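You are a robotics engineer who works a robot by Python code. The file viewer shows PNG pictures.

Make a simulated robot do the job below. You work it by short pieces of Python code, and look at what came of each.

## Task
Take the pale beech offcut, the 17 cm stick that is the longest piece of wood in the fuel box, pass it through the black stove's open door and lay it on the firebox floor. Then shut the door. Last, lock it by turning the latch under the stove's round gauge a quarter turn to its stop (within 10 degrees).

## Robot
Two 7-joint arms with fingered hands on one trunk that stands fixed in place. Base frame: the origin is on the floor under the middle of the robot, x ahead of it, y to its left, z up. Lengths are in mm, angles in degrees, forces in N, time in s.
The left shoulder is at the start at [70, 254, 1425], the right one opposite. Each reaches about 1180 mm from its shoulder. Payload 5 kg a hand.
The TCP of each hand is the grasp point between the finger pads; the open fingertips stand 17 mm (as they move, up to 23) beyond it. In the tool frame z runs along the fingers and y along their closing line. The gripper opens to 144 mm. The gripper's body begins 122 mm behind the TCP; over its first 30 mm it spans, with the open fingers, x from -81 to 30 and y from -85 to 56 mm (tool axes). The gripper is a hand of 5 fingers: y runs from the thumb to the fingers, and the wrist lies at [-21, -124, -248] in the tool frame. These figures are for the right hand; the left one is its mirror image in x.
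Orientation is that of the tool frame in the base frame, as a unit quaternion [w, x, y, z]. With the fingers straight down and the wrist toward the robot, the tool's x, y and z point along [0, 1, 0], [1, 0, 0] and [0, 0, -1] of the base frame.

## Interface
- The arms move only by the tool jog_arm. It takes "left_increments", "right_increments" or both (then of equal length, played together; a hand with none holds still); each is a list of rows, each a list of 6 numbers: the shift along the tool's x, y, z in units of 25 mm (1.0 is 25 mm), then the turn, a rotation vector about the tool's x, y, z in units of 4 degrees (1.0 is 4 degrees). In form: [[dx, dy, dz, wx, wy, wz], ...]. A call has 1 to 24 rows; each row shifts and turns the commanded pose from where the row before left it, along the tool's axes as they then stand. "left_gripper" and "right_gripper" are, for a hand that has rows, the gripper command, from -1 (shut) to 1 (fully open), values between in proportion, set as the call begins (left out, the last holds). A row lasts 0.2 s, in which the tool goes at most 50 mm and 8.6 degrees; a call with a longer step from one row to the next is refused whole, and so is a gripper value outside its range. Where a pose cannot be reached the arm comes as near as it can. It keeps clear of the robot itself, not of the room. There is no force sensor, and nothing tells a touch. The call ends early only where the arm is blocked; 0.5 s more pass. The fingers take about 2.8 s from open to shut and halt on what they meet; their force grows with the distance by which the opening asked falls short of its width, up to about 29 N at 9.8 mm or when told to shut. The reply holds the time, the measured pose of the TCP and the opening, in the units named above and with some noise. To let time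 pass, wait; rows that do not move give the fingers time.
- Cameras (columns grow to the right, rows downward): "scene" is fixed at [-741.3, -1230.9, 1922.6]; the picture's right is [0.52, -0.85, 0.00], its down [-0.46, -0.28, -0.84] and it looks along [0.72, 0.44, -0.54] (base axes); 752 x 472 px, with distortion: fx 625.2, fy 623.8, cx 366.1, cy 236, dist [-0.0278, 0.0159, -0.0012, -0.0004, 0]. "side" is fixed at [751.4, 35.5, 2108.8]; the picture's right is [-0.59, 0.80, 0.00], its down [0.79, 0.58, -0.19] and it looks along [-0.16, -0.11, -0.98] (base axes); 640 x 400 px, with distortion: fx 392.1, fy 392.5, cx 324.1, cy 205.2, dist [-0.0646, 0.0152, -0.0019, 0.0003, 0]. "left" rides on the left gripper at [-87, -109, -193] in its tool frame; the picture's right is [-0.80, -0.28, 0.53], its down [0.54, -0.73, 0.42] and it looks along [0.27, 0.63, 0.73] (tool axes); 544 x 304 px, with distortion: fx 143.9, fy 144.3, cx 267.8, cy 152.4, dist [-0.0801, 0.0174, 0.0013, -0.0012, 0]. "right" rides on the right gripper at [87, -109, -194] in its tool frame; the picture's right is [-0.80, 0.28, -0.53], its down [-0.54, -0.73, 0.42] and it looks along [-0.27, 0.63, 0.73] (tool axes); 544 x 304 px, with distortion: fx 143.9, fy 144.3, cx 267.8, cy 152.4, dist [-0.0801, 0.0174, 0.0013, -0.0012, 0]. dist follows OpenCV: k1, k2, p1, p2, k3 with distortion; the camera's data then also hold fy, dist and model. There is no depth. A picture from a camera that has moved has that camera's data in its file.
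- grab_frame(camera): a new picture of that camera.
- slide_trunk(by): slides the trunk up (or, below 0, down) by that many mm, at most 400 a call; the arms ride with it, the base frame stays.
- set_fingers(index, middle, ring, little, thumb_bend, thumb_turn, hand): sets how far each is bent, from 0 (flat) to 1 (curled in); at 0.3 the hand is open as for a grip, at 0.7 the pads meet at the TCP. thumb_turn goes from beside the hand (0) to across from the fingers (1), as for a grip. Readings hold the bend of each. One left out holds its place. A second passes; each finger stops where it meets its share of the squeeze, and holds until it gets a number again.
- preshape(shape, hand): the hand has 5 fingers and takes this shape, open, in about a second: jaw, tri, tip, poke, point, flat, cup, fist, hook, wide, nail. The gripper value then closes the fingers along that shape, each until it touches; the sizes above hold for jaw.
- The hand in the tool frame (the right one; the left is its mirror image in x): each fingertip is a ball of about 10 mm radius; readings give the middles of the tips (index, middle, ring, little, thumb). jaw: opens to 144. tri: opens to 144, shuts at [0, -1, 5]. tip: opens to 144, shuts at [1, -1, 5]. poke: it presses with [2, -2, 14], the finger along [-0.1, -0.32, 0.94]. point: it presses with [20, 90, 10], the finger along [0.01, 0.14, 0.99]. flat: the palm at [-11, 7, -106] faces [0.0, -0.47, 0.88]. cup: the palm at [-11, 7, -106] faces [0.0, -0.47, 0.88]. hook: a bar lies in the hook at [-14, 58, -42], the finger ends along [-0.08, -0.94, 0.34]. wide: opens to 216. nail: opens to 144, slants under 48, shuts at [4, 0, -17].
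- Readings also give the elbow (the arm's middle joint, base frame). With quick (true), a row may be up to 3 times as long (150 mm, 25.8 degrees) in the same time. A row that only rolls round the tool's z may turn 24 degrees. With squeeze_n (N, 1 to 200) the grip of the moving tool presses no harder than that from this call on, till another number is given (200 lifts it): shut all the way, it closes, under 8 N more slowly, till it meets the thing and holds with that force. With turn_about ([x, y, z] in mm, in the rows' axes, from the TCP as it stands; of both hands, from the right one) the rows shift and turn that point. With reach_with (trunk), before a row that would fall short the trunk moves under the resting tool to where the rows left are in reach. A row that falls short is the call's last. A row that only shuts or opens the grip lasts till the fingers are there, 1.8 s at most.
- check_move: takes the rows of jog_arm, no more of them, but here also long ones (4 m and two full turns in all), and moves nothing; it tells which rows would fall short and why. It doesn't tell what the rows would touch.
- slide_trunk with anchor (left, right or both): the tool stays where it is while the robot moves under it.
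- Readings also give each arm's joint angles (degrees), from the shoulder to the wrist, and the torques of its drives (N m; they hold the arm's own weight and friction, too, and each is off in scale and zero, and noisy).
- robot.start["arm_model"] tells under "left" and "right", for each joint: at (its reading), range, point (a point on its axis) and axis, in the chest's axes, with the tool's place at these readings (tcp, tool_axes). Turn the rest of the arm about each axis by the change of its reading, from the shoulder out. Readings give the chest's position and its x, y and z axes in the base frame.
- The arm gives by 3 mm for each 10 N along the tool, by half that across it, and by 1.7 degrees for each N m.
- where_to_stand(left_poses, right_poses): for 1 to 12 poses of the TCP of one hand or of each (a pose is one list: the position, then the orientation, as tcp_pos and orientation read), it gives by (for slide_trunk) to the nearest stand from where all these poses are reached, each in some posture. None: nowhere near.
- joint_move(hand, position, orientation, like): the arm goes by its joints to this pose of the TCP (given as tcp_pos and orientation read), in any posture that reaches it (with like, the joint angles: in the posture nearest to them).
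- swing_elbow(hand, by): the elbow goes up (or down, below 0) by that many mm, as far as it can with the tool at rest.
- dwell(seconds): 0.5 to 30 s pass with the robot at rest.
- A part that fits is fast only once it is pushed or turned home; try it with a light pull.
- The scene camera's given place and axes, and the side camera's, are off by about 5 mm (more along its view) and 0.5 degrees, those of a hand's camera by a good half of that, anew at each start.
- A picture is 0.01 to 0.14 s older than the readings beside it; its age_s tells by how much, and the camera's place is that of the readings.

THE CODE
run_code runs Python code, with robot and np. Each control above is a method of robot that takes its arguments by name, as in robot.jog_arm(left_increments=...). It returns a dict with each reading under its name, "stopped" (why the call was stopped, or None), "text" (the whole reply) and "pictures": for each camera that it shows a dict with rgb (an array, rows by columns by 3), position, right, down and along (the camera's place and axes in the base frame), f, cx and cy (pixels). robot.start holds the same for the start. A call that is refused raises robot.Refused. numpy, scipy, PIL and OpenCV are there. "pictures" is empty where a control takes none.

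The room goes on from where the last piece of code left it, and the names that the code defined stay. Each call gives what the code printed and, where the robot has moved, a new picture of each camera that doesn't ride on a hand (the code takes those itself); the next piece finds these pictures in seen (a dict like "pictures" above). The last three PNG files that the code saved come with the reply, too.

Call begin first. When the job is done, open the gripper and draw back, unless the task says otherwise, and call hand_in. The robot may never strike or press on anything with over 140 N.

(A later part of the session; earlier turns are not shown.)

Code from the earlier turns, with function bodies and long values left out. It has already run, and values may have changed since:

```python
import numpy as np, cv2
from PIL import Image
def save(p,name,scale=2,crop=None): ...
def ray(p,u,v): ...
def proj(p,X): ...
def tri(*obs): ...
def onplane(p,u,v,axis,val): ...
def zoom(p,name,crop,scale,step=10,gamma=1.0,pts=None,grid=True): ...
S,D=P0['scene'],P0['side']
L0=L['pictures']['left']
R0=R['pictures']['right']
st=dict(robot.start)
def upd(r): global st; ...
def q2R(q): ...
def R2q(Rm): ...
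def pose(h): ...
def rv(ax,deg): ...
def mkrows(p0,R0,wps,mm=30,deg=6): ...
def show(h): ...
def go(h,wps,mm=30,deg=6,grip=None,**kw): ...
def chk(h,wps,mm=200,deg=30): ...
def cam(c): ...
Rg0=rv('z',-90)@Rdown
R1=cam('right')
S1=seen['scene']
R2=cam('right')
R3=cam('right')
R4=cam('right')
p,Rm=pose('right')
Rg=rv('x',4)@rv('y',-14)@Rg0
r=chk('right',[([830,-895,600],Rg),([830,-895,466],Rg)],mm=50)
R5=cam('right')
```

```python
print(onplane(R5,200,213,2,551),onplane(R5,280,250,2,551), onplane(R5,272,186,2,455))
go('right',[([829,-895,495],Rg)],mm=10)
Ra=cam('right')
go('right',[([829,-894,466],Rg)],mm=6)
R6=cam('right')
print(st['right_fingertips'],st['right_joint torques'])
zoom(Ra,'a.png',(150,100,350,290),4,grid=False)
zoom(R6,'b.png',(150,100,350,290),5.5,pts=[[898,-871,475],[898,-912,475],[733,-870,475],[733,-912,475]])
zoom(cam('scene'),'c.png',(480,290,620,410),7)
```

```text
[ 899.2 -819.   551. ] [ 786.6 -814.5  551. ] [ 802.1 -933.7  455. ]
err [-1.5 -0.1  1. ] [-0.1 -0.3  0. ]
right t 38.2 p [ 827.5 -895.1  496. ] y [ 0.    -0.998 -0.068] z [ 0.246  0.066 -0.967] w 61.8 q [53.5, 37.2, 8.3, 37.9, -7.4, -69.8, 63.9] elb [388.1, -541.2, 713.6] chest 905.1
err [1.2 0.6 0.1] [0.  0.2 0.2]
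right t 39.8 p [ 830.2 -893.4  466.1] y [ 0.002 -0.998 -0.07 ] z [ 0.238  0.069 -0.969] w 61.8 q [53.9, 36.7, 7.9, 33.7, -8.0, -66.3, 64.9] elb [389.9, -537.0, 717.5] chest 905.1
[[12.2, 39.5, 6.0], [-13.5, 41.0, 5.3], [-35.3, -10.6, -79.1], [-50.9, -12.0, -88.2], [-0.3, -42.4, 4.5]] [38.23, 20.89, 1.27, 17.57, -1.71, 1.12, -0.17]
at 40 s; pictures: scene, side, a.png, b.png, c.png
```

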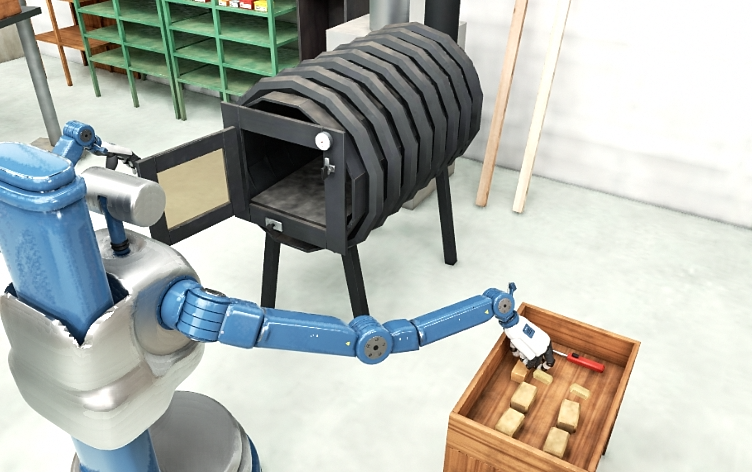

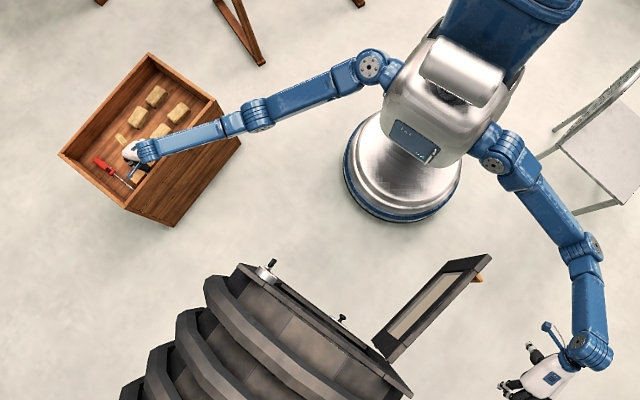

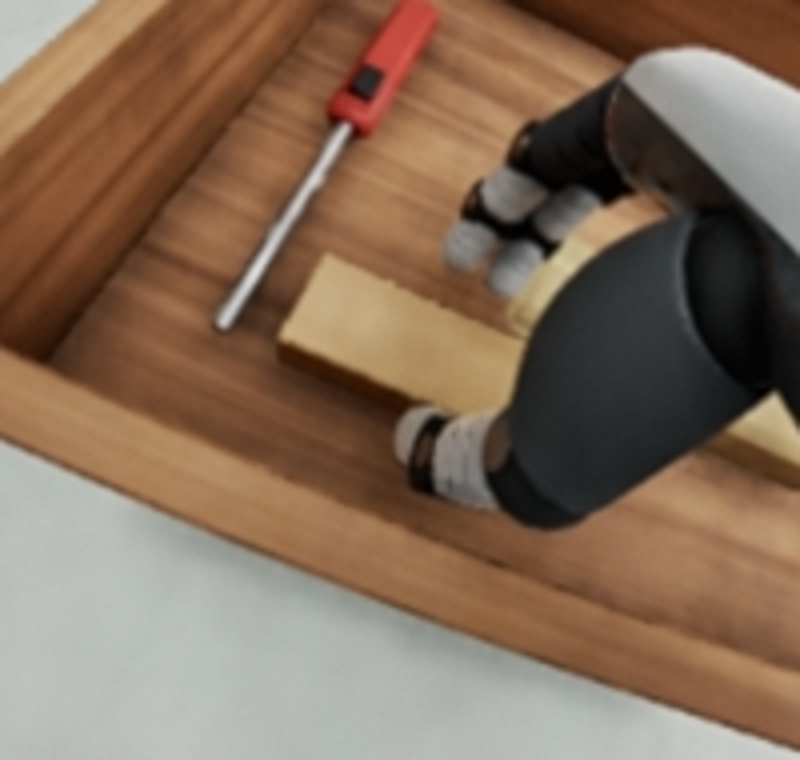

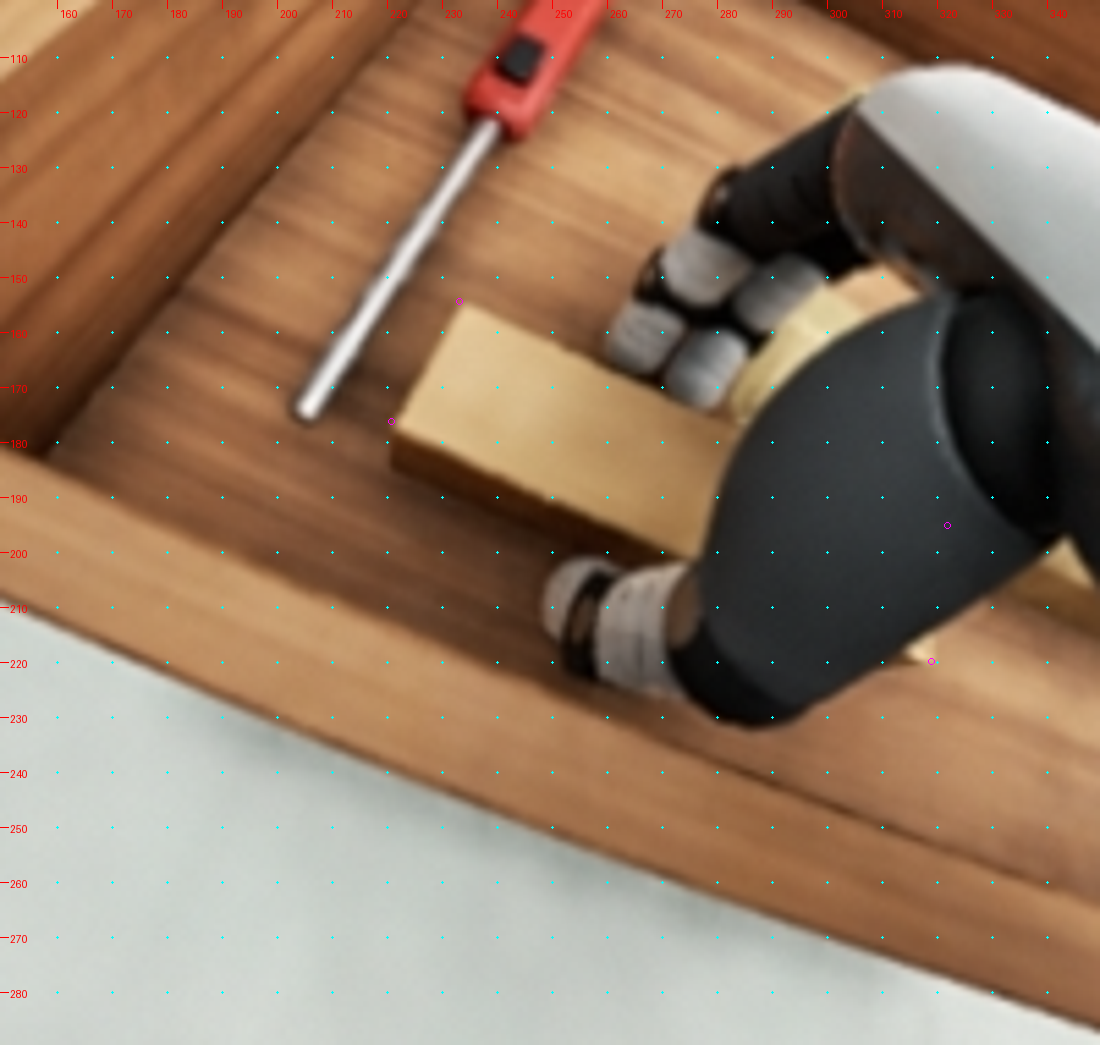

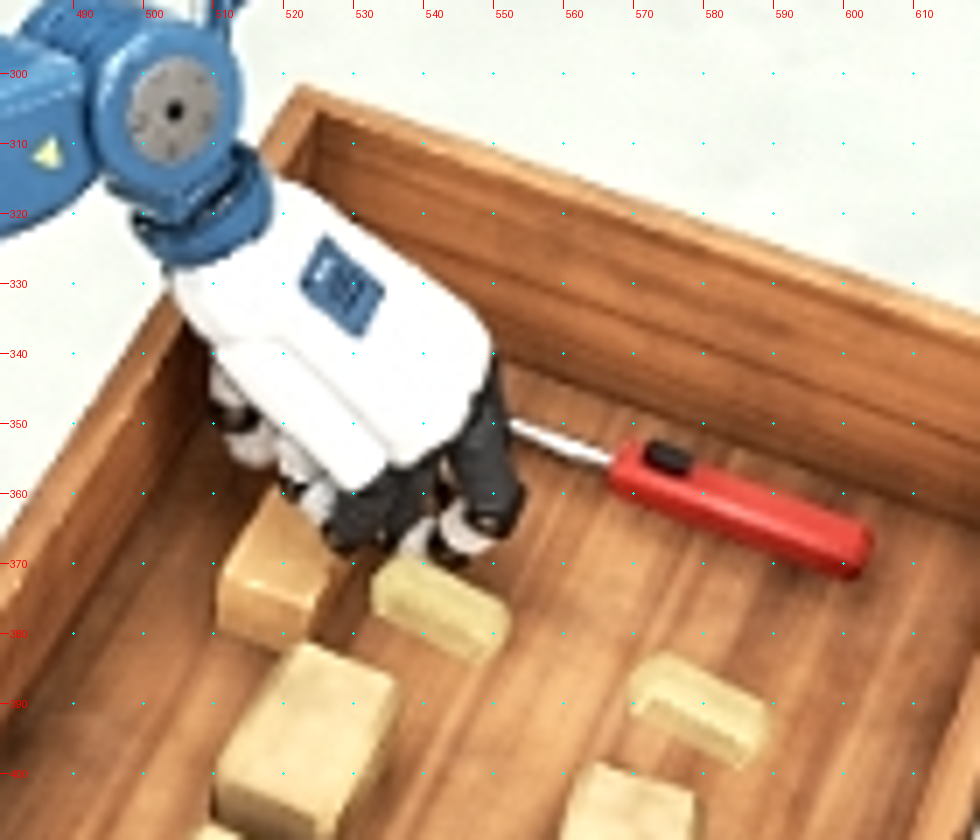

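```python
go('right',[([829,-892,464],Rg)],mm=6)
r=upd(robot.jog_arm(right_increments=[[0]*6],right_gripper=-1));print(r['right_gripper_width'],r['right_fingertips'],r['right_bend'])
r=upd(robot.dwell(seconds=0.5));show('right')
pg,Rgm=pose('right')
Ra=cam('right')
go('right',[([829,-897,480],Rg),([829,-899,520],Rg)],mm=8)
print(st['right_fingertips'])
R7=cam('right')
zoom(Ra,'a.png',(150,100,350,290),4,grid=False)
zoom(R7,'b.png',(150,100,350,290),4,grid=False)
zoom(cam('scene'),'c.png',(480,270,620,410),6)
```

```text
err [-0.6 -0.6 -0.8] [0.  0.2 0. ]
right t 40.2 p [ 828.4 -892.6  463.2] y [ 0.    -0.998 -0.07 ] z [ 0.238  0.069 -0.969] w 61.8 q [53.4, 36.6, 8.0, 34.2, -8.0, -66.4, 65.0] elb [391.1, -540.9, 712.5] chest 905.1
40.4 [[11.6, 26.5, 4.8], [-11.6, 27.5, 5.1], [-35.7, -10.7, -82.2], [-51.2, -11.0, -90.6], [0.3, -31.5, 3.1]] [0.61, 0.61, 0.97, 0.98, 0.57, 1.0]
right t 42.3 p [ 829.  -892.   463.3] y [ 0.002 -0.998 -0.068] z [ 0.238  0.067 -0.969] w 37.8 q [53.3, 36.6, 8.0, 34.4, -8.0, -66.5, 65.0] elb [391.1, -540.9, 712.5] chest 905.1
err [-1.2 -1.1  0.5] [ 0.1  0.1 -0.4]
right t 44.6 p [ 827.8 -900.1  520.5] y [-0.007 -0.997 -0.071] z [ 0.241  0.068 -0.968] w 37.6 q [55.6, 37.7, 8.1, 37.7, -8.0, -71.6, 63.1] elb [391.9, -544.8, 725.1] chest 905.1
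[[11.6, 26.5, 4.8], [-12.8, 26.3, 4.8], [-35.3, -6.9, -91.0], [-52.5, -8.3, -99.8], [-0.6, -31.3, 4.0]]
at 45 s; pictures: scene, side, a.png, b.png, c.png
```

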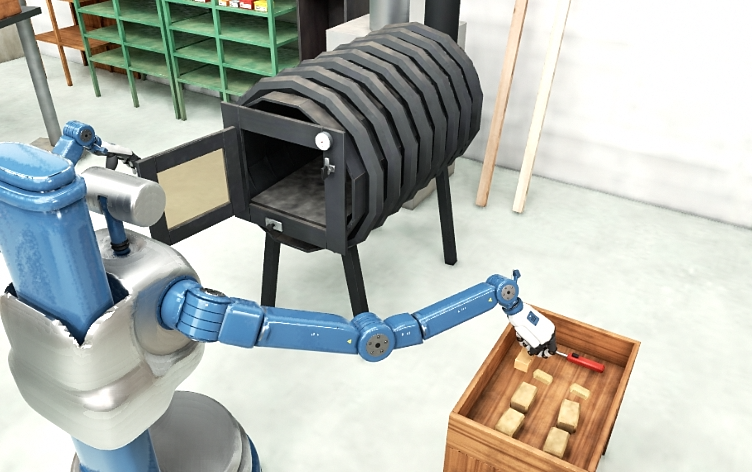

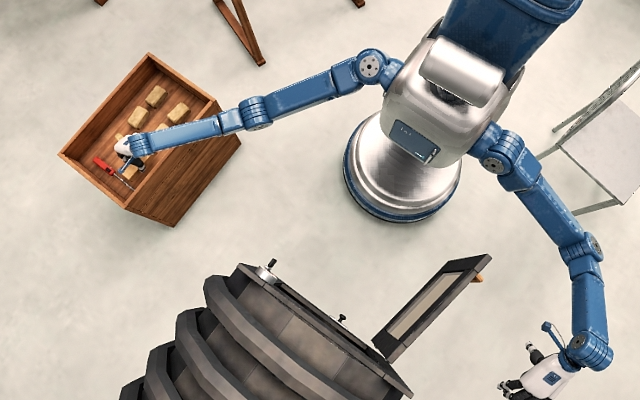

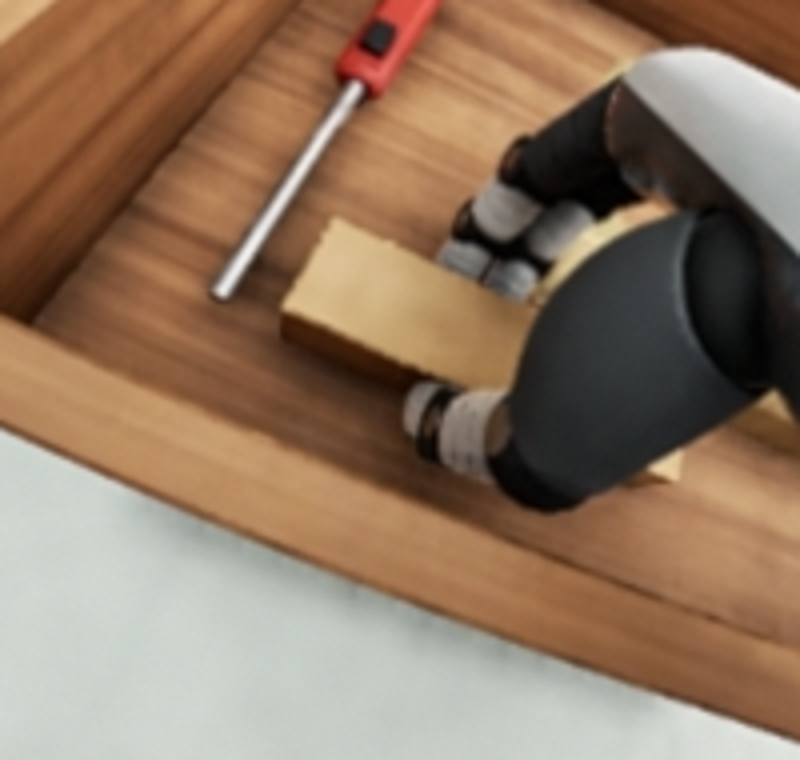

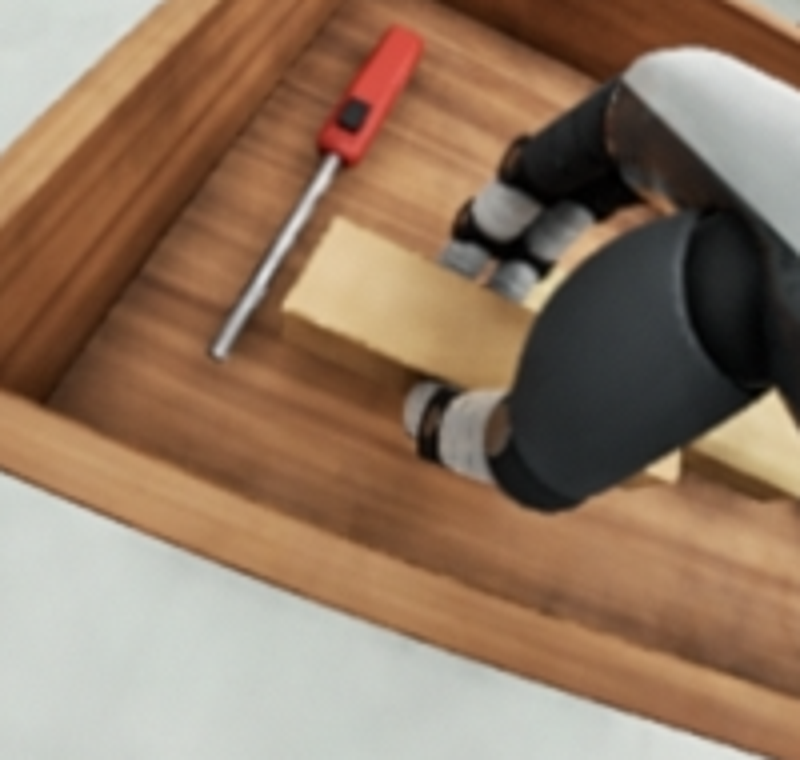

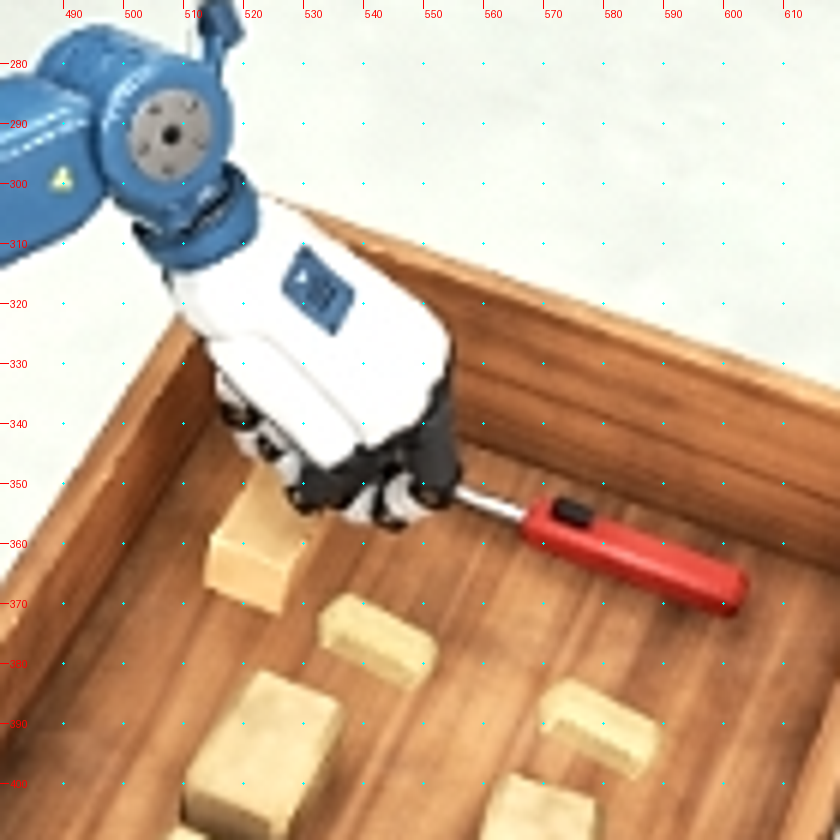

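```python
go('right',[([820,-899,610],Rg),([740,-780,680],Rg)],mm=20)
r=upd(robot.slide_trunk(by=120));show('right')
Rp=rv('y',-8)@rv('z',90)@Rg
print(Rp@[-21,-124,-248],Rp@[87,-109,-194])
wps=[([680,-450,800],rv('z',45)@Rg),([690,-150,790],rv('y',-8)@rv('z',80)@Rg),([720,90,770],Rp)]
r=chk('right',wps+[([970,90,740],Rp),([970,90,722],Rp)],mm=100)
```

```text
err [-0.9  0.4 -1.2] [-0.2 -0.  -0.1]
right t 47.7 p [ 739.1 -779.6  678.8] y [-0.002 -0.998 -0.067] z [ 0.242  0.064 -0.968] w 37.4 q [41.9, 38.1, 12.4, 83.5, -3.8, -106.5, 61.8] elb [343.5, -550.4, 654.5] chest 901.9
right t 49.8 p [ 738.9 -779.3  797.8] y [ 0.    -0.998 -0.068] z [ 0.242  0.066 -0.968] w 36.7 q [41.9, 38.2, 12.3, 83.5, -3.6, -106.6, 61.8] elb [336.3, -550.1, 779.5] chest 1023.3
[-140.12928752  -80.37284036  226.32938234] [-123.3334355    37.48288044  201.17131347]
every row is in reach
right fingertips at the last pose, as now bent (base frame): [[997.0, 103.0, 727.0], [997.0, 79.0, 721.0], [958.0, 33.0, 808.0], [956.0, 15.0, 810.0], [938.0, 91.0, 721.0]]
at 50 s; pictures: scene, side
```

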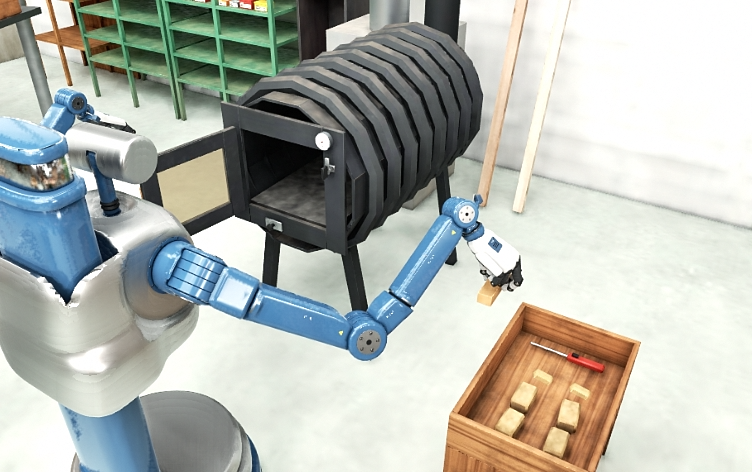

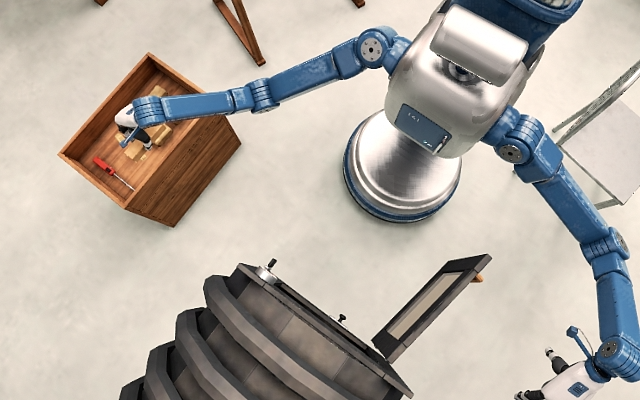

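```python
wps=[([680,-450,800],rv('z',45)@Rg),([690,-150,790],rv('y',-8)@rv('z',80)@Rg),([740,125,750],Rp)]
go('right',wps,mm=22,deg=3)
print(st['right_fingertips'])
R8=cam('right')
zoom(R8,'b.png',(0,0,544,304),2.6,step=20,gamma=.6)
zoom(cam('scene'),'c.png',(200,90,380,290),5,gamma=.6)
```

```text
err [-1.7  0.2  3. ] [-0.   0.1  0. ]
right t 60.4 p [738.3 125.2 753. ] y [0.998 0.    0.068] z [ 0.066  0.242 -0.968] w 36.4 q [53.9, 10.4, -53.4, 105.3, 22.4, -94.1, 65.9] elb [457.7, -311.5, 766.8] chest 1024.1
[[12.8, 26.6, 6.5], [-13.3, 26.4, 5.4], [-34.4, -5.7, -93.4], [-52.5, -8.3, -99.8], [1.3, -32.0, 3.2]]
at 60 s; pictures: scene, side, b.png, c.png
```

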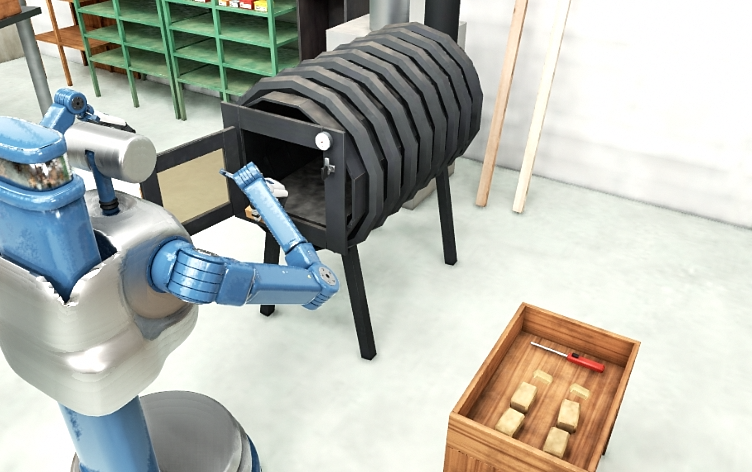

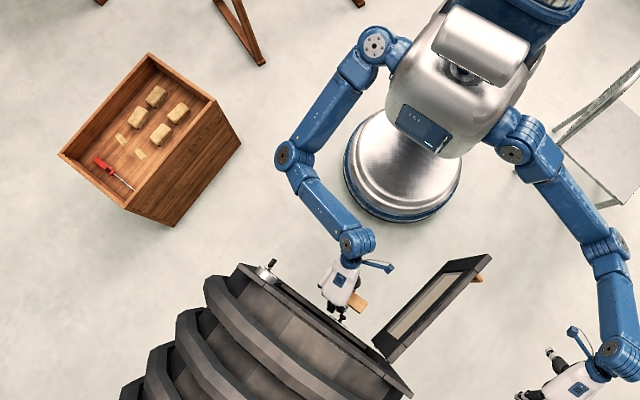

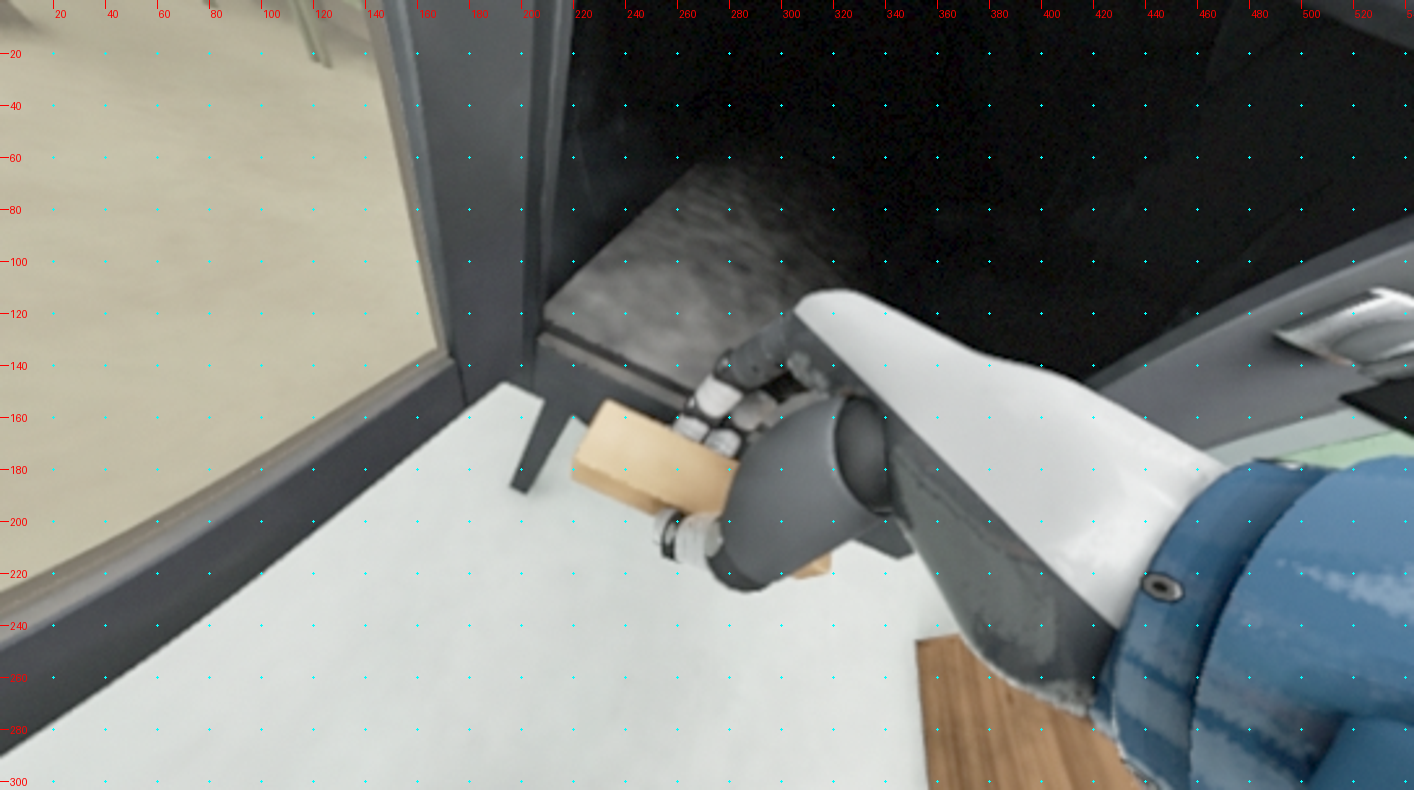

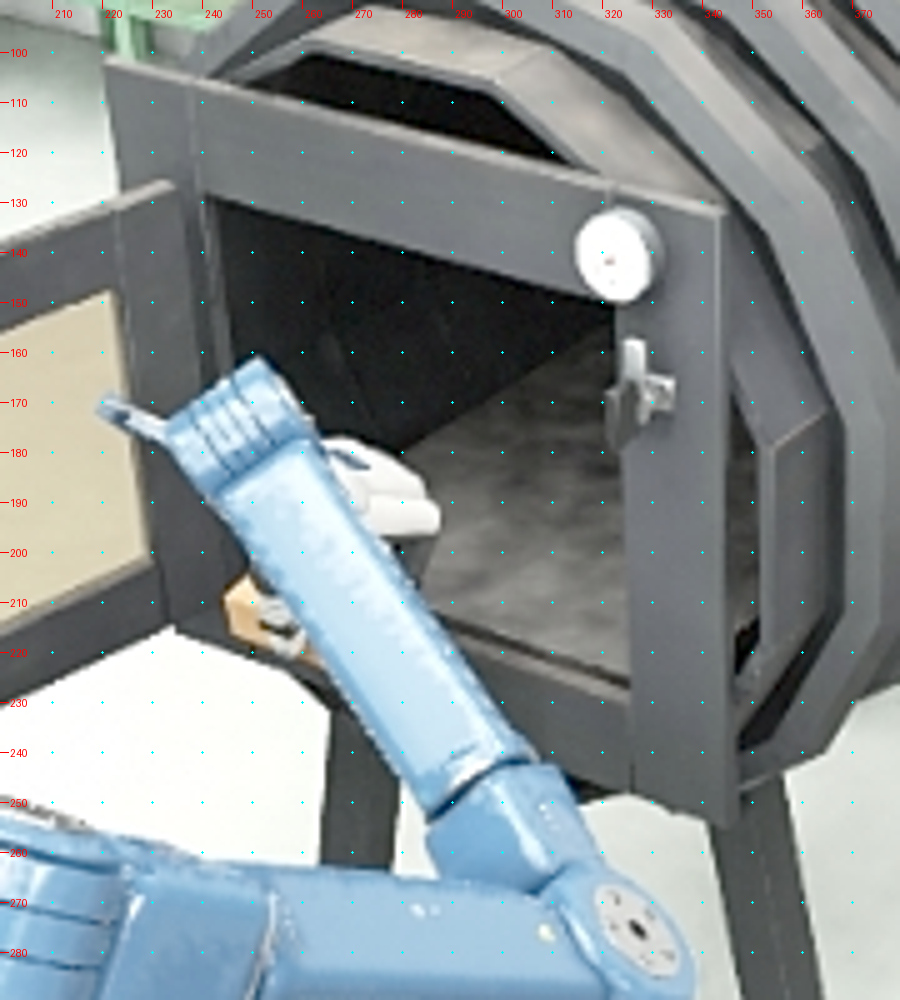

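```python
AM=robot.start['arm_model']
def fk(h,q=None):
    m=AM[h];q=np.array(st[h+'_joint angles'] if q is None else q,float)
    C=np.array(st['chest axes']).T;c=np.array(st['chest position'])
    T=np.eye(4);pts=[];axs=[]
    for i in range(7):
        a=np.array(m['axis'][i]);p=np.array(m['point'][i])
        pts.append(c+C@(T[:3,:3]@p+T[:3,3]));axs.append(C@T[:3,:3]@a)
        Rr=rv(a,q[i]-m['at'][i]);M=np.eye(4);M[:3,:3]=Rr;M[:3,3]=p-Rr@p;T=T@M
    return np.array(pts),np.array(axs),c+C@(T[:3,:3]@np.array(m['tcp'])+T[:3,3]),C@T[:3,:3]@np.array(m['tool_axes']).T
def wristclear():
    pts,axs,t,_=fk('right');w=pts[5]+(pose('right')[0]-t);a=axs[5]
    e1=np.cross(a,[0,0,1]);e1/=np.linalg.norm(e1);e2=np.cross(a,e1)
    Q=np.array([w+s*44*a+36*(np.cos(f)*e1+np.sin(f)*e2) for s in (-1,0,1) for f in np.linspace(0,6.28,36)])
    d=np.hypot(np.maximum(842-Q[:,0],0),np.maximum(1014-Q[:,2],0)).min()
    print('wrist',w.round(),'axis',a.round(2),'top',Q[:,2].max().round(),'lintel clr',d.round(),'elbow',pts[3].round())
wristclear()
go('right',[([880,125,745],Rp)],mm=15)
wristclear()
R9=cam('right')
zoom(R9,'b.png',(0,0,544,304),2.6,step=20,gamma=.6)
zoom(cam('scene'),'c.png',(200,90,380,290),5,gamma=.6)
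```

```text
wrist [597.  44. 979.] axis [ 0.7  -0.53  0.49] top 1032.0 lintel clr 190.0 elbow [ 456. -307.  768.]
err [ 2.7  1.1 -0.2] [ 0.1 -0.1  0.1]
right t 63.1 p [882.7 126.1 744.8] y [0.997 0.001 0.071] z [ 0.069  0.244 -0.967] w 35.7 q [60.6, 6.1, -51.4, 81.0, 25.6, -79.6, 56.5] elb [490.0, -275.5, 811.3] chest 1024.0
wrist [741.  45. 970.] axis [ 0.64 -0.66  0.4 ] top 1021.0 lintel clr 54.0 elbow [ 486. -272.  814.]
at 63 s; pictures: scene, side, b.png, c.png
```

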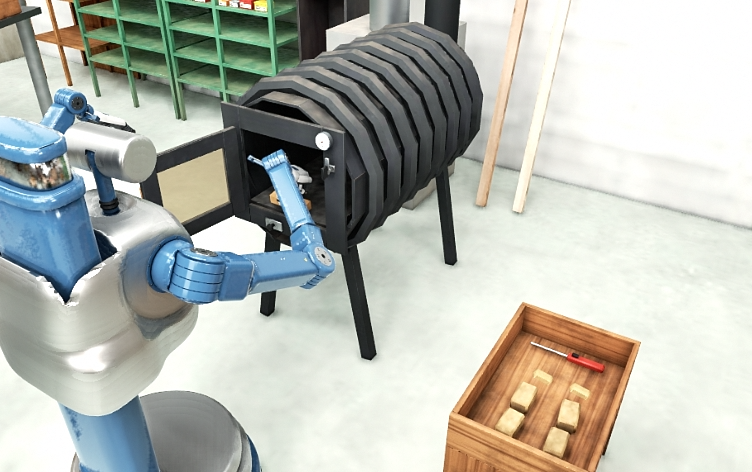

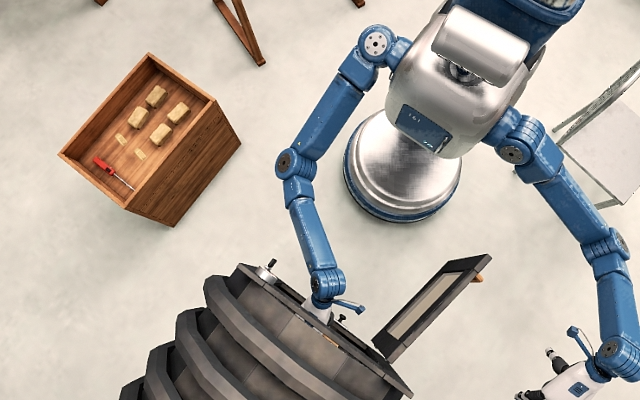

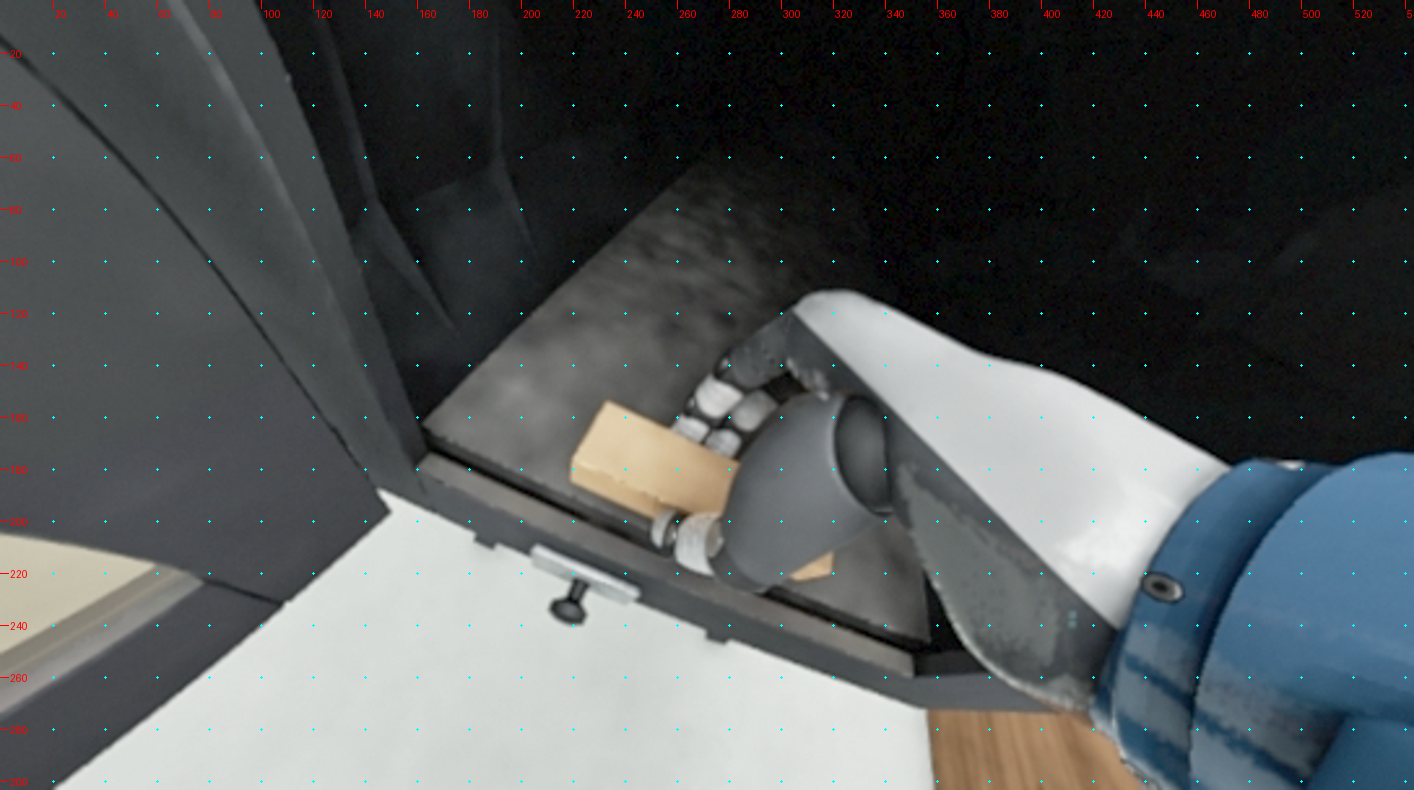

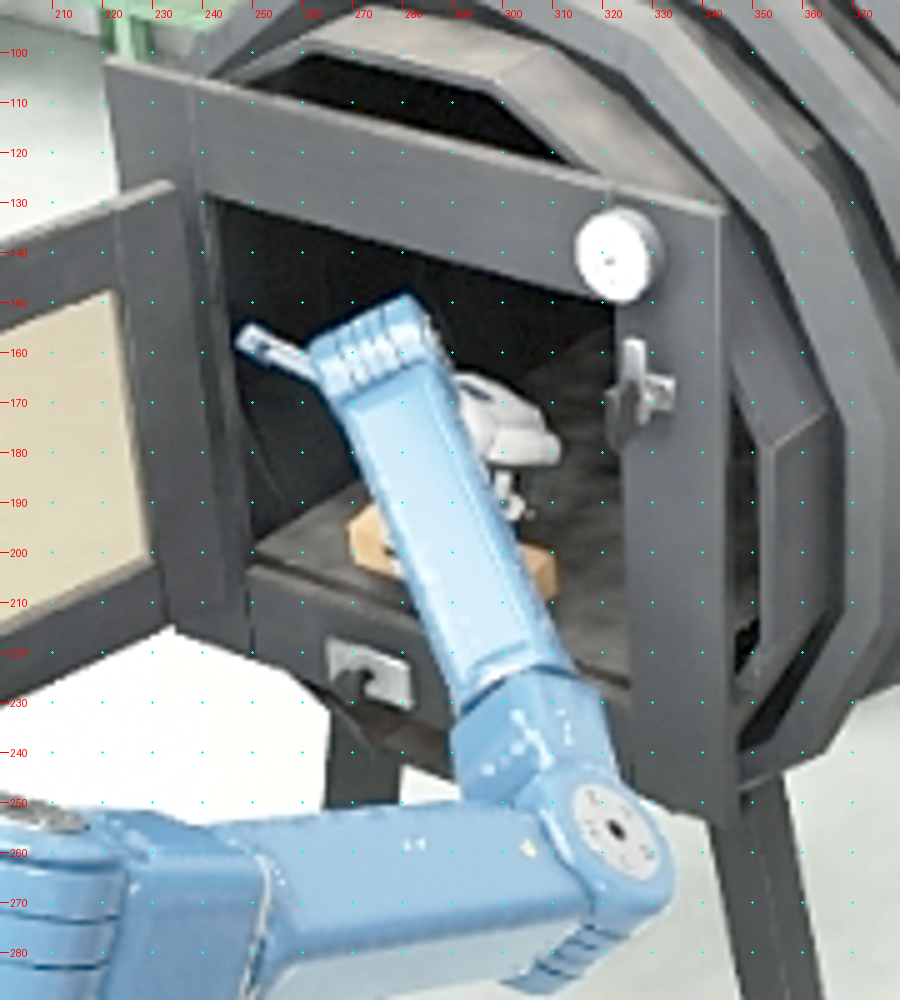

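```python
print('floor L',tri((R9,162,163),(R8,209,120),(R2,117,132),(S1,250.5,198.5),(R0,100.5,69.5)))
print('floor R',tri((R9,357.5,247),(R2,241,202),(L0,401,143)))
print('sill L',tri((R9,159.5,178),(R8,206,132),(R2,112,140.5),(S1,249.5,204)))
print('sill R',tri((R9,351,260),(R2,235.5,208.5),(R1,162.5,177)))
go('right',[([900,125,739],Rp),([950,125,737],Rp)],mm=10)
wristclear()
print(st['right_joint torques'])
R10=cam('right')
zoom(R10,'b.png',(150,100,400,300),4.5,step=20,gamma=.6)
zoom(cam('scene'),'c.png',(230,120,350,240),8,gamma=.6)
```

```text
floor L (array([858.2, 293.4, 709.9]), [2.7, 2.2, 4.6, 3.9, 3.6])
floor R (array([864.6, -96.7, 700.5]), [4.6, 4.8, 6.2])
sill L (array([835.7, 284.4, 697.4]), [2.4, 4.4, 3.0, 6.3])
sill R (array([833.8, -82.9, 693.1]), [2.4, 1.7, 1.3])
err [-1.  -2.5  1.8] [-0.  -0.1 -0.3]
right t 65.2 p [949.  122.5 738.8] y [ 0.997 -0.004  0.071] z [ 0.07   0.241 -0.968] w 35.7 q [64.8, 2.7, -51.1, 66.6, 27.6, -72.1, 51.7] elb [504.7, -248.6, 843.6] chest 1024.0
wrist [807.  42. 964.] axis [ 0.6  -0.72  0.36] top 1014.0 lintel clr 6.0 elbow [ 503. -245.  845.]
[48.46, -6.6, 14.65, 12.31, -1.6, 2.01, -0.15]
at 65 s; pictures: scene, side, b.png, c.png
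```

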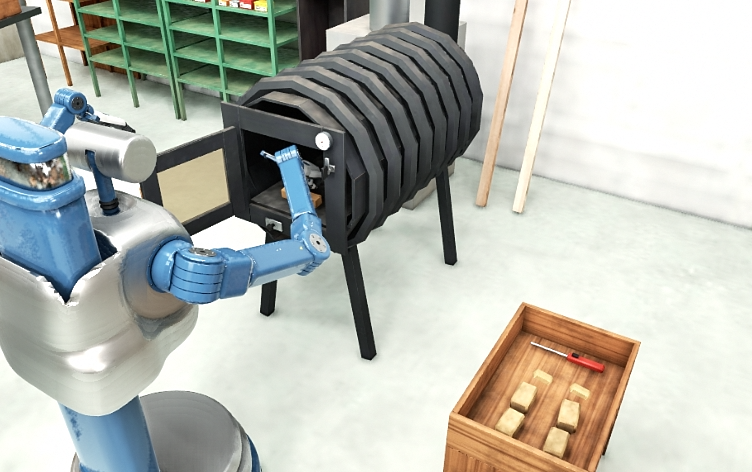

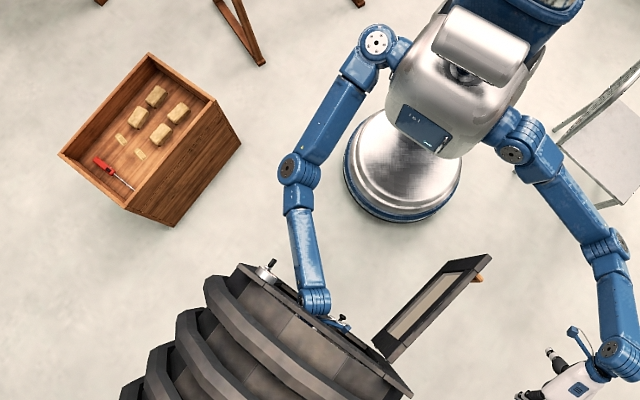

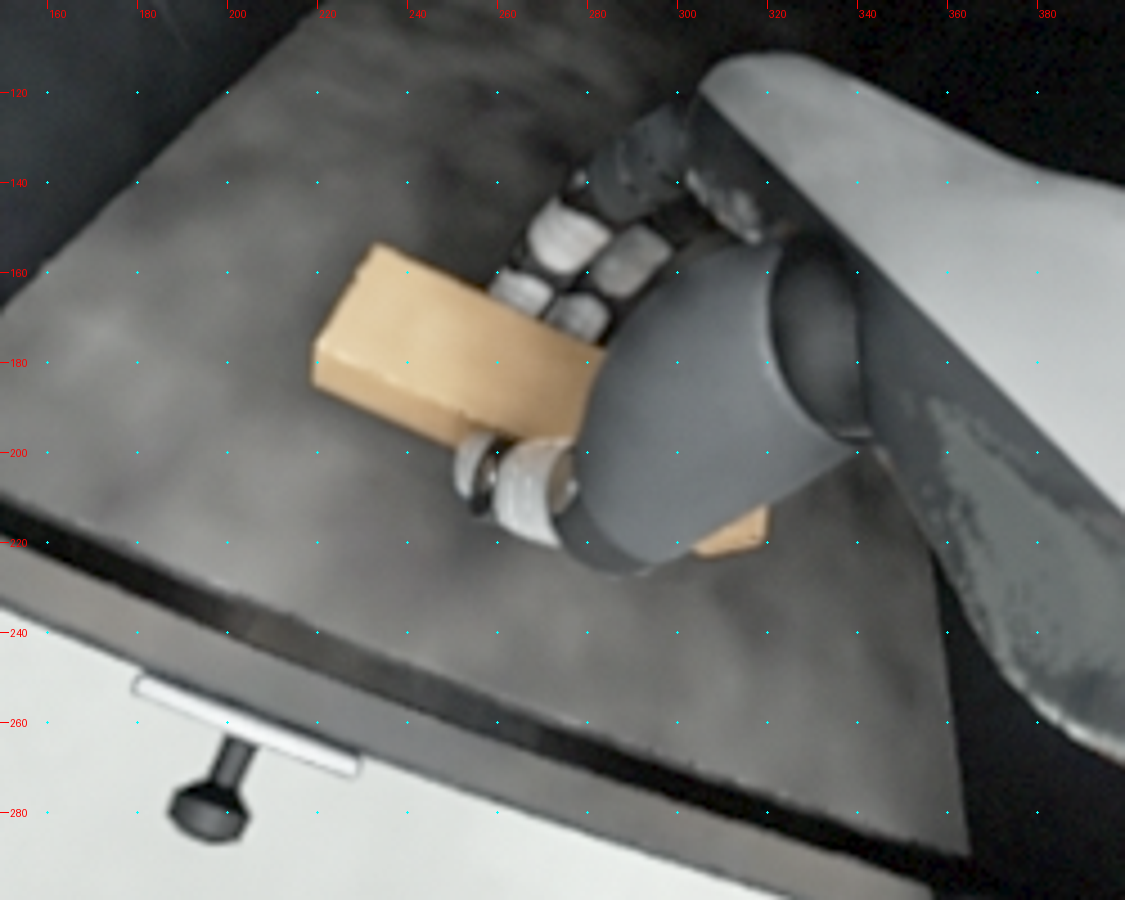

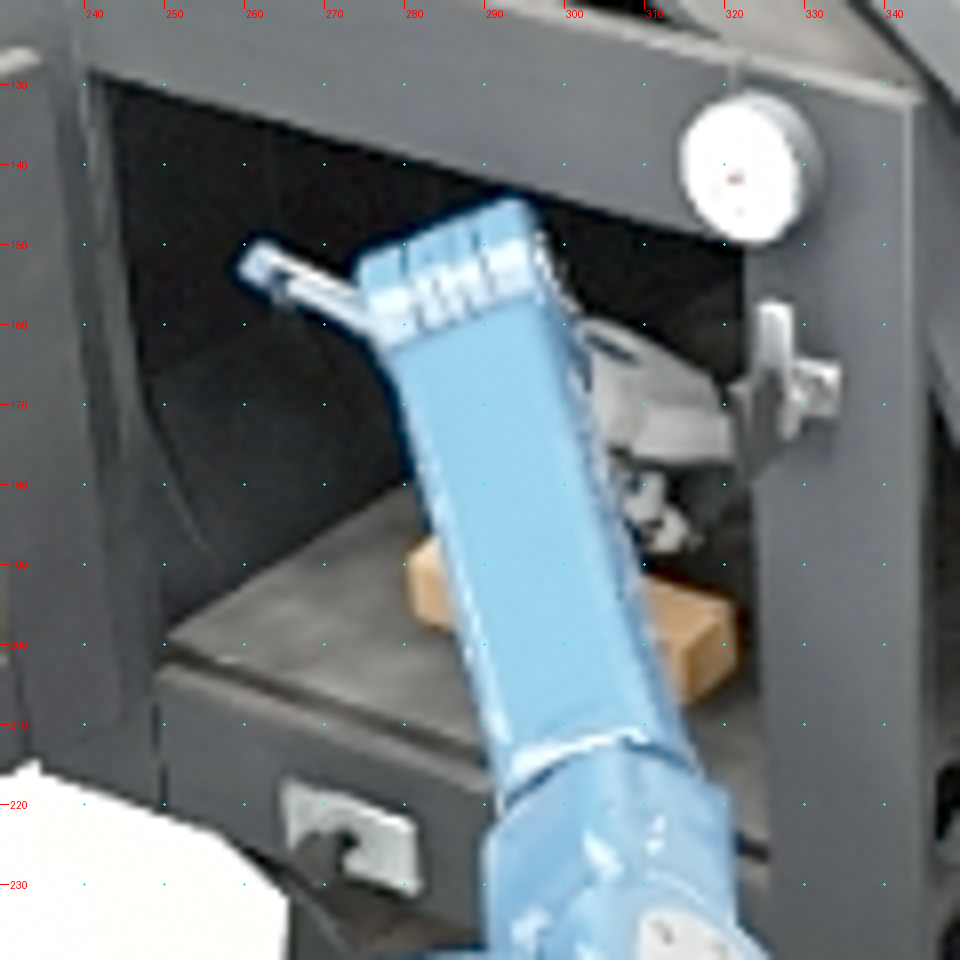

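```python
def step(h,d,rot=None,**kw):
    p,Rm=pose(h)
    w=[0,0,0] if rot is None else list(Rm.T@np.array(rot,float)/4)
    return upd(robot.jog_arm(**{h+'_increments':[[float(x) for x in list(Rm.T@np.array(d,float)/25)+w]]},**kw))
ims=[]
for i in range(5):
    step('right',[0,0,-3])
    print(st['right_tcp_pos'],st['right_joint torques'],st['right_gripper_width'],st['right_fingertips'][4])
    ims.append(cam('right')['rgb'][130:250,200:340])
    if st['right_joint torques'][0]<43: break
im=np.hstack(ims);Image.fromarray((255*(im/255)**.6).astype(np.uint8)).resize((im.shape[1]*2,im.shape[0]*2),Image.BICUBIC).save('a.png')
```

```text
[948.9, 123.8, 736.7] [47.76, -5.66, 14.71, 13.13, -1.66, 1.75, -0.12] 35.7 [-0.3, -31.8, 2.9]
[948.4, 122.3, 732.0] [48.69, -5.86, 14.29, 12.77, -1.62, 2.05, -0.09] 35.7 [-0.3, -31.8, 2.9]
[947.9, 124.2, 728.6] [48.5, -5.98, 14.4, 12.2, -1.61, 1.92, -0.07] 35.7 [-0.3, -31.8, 2.9]
[949.2, 123.4, 728.4] [46.12, -5.4, 14.47, 11.17, -1.59, 1.42, -0.18] 36.2 [-0.3, -31.8, 2.9]
[949.3, 123.5, 728.0] [41.86, -6.27, 11.52, 10.4, -1.38, 1.02, -0.32] 35.9 [-0.3, -31.8, 2.9]
at 69 s; pictures: scene, side, a.png
```

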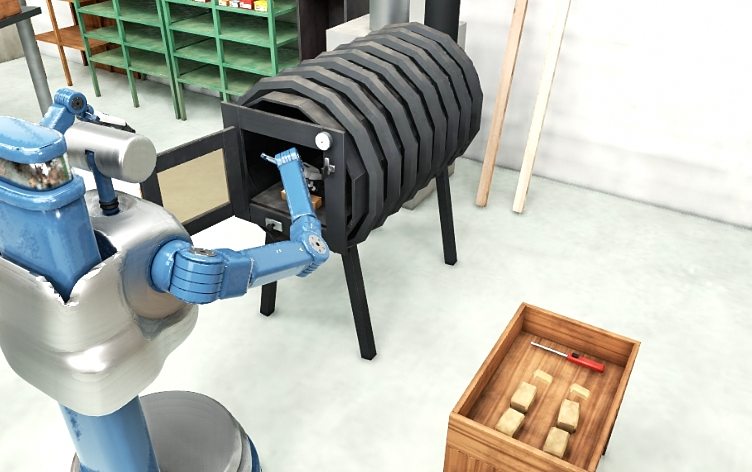

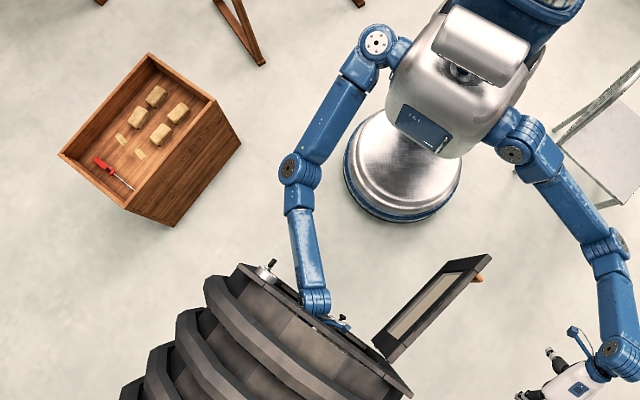

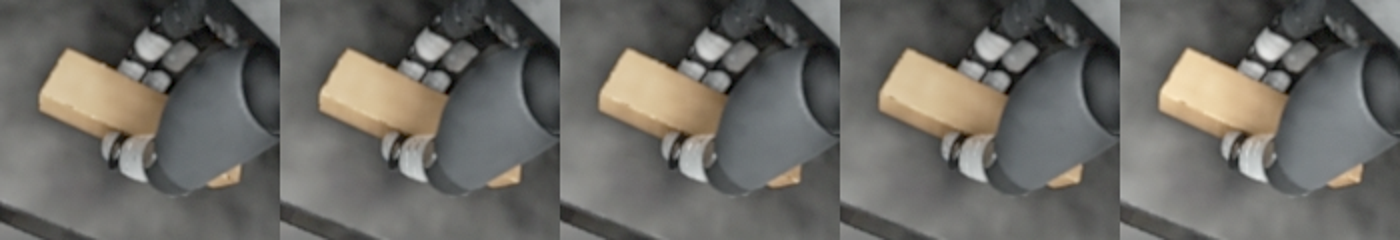

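```python
step('right',[0,0,2])
for g in (-0.4,-0.2,0.1):
    r=upd(robot.jog_arm(right_increments=[[0]*6],right_gripper=g));print(r['right_gripper_width'],r['right_tcp_pos'],r['right_joint torques'])
Ra=cam('right')
Rq=rv('y',-20)@Rp
go('right',[([947,123,778],Rq)],mm=6,deg=2.5)
wristclear()
R11=cam('right')
zoom(Ra,'a.png',(150,100,400,300),3.5,step=20,gamma=.6)
zoom(R11,'b.png',(150,100,400,300),3.5,step=20,gamma=.6)
zoom(cam('scene'),'c.png',(230,120,350,240),7,gamma=.6)
```

```text
42.9 [948.9, 123.9, 725.8] [46.4, -5.69, 13.57, 12.61, -1.58, 1.79, -0.1]
57.9 [948.9, 123.8, 725.8] [47.55, -5.8, 14.12, 11.92, -1.6, 1.71, -0.17]
77.5 [948.9, 123.8, 725.8] [47.35, -5.65, 13.73, 12.83, -1.5, 1.6, -0.19]
err [ 0.6 -1.2 -1.6] [-0.3  0.3  0.2]
right t 75.4 p [947.6 121.8 776.4] y [0.916 0.004 0.402] z [ 0.389  0.239 -0.889] w 77.5 q [60.0, 7.7, -54.5, 81.3, 10.4, -65.1, 59.9] elb [484.4, -289.5, 808.6] chest 1024.3
wrist [739.  41. 942.] axis [ 0.48 -0.61  0.63] top 998.0 lintel clr 69.0 elbow [ 483. -284.  810.]
at 75 s; pictures: scene, side, a.png, b.png, c.png
```

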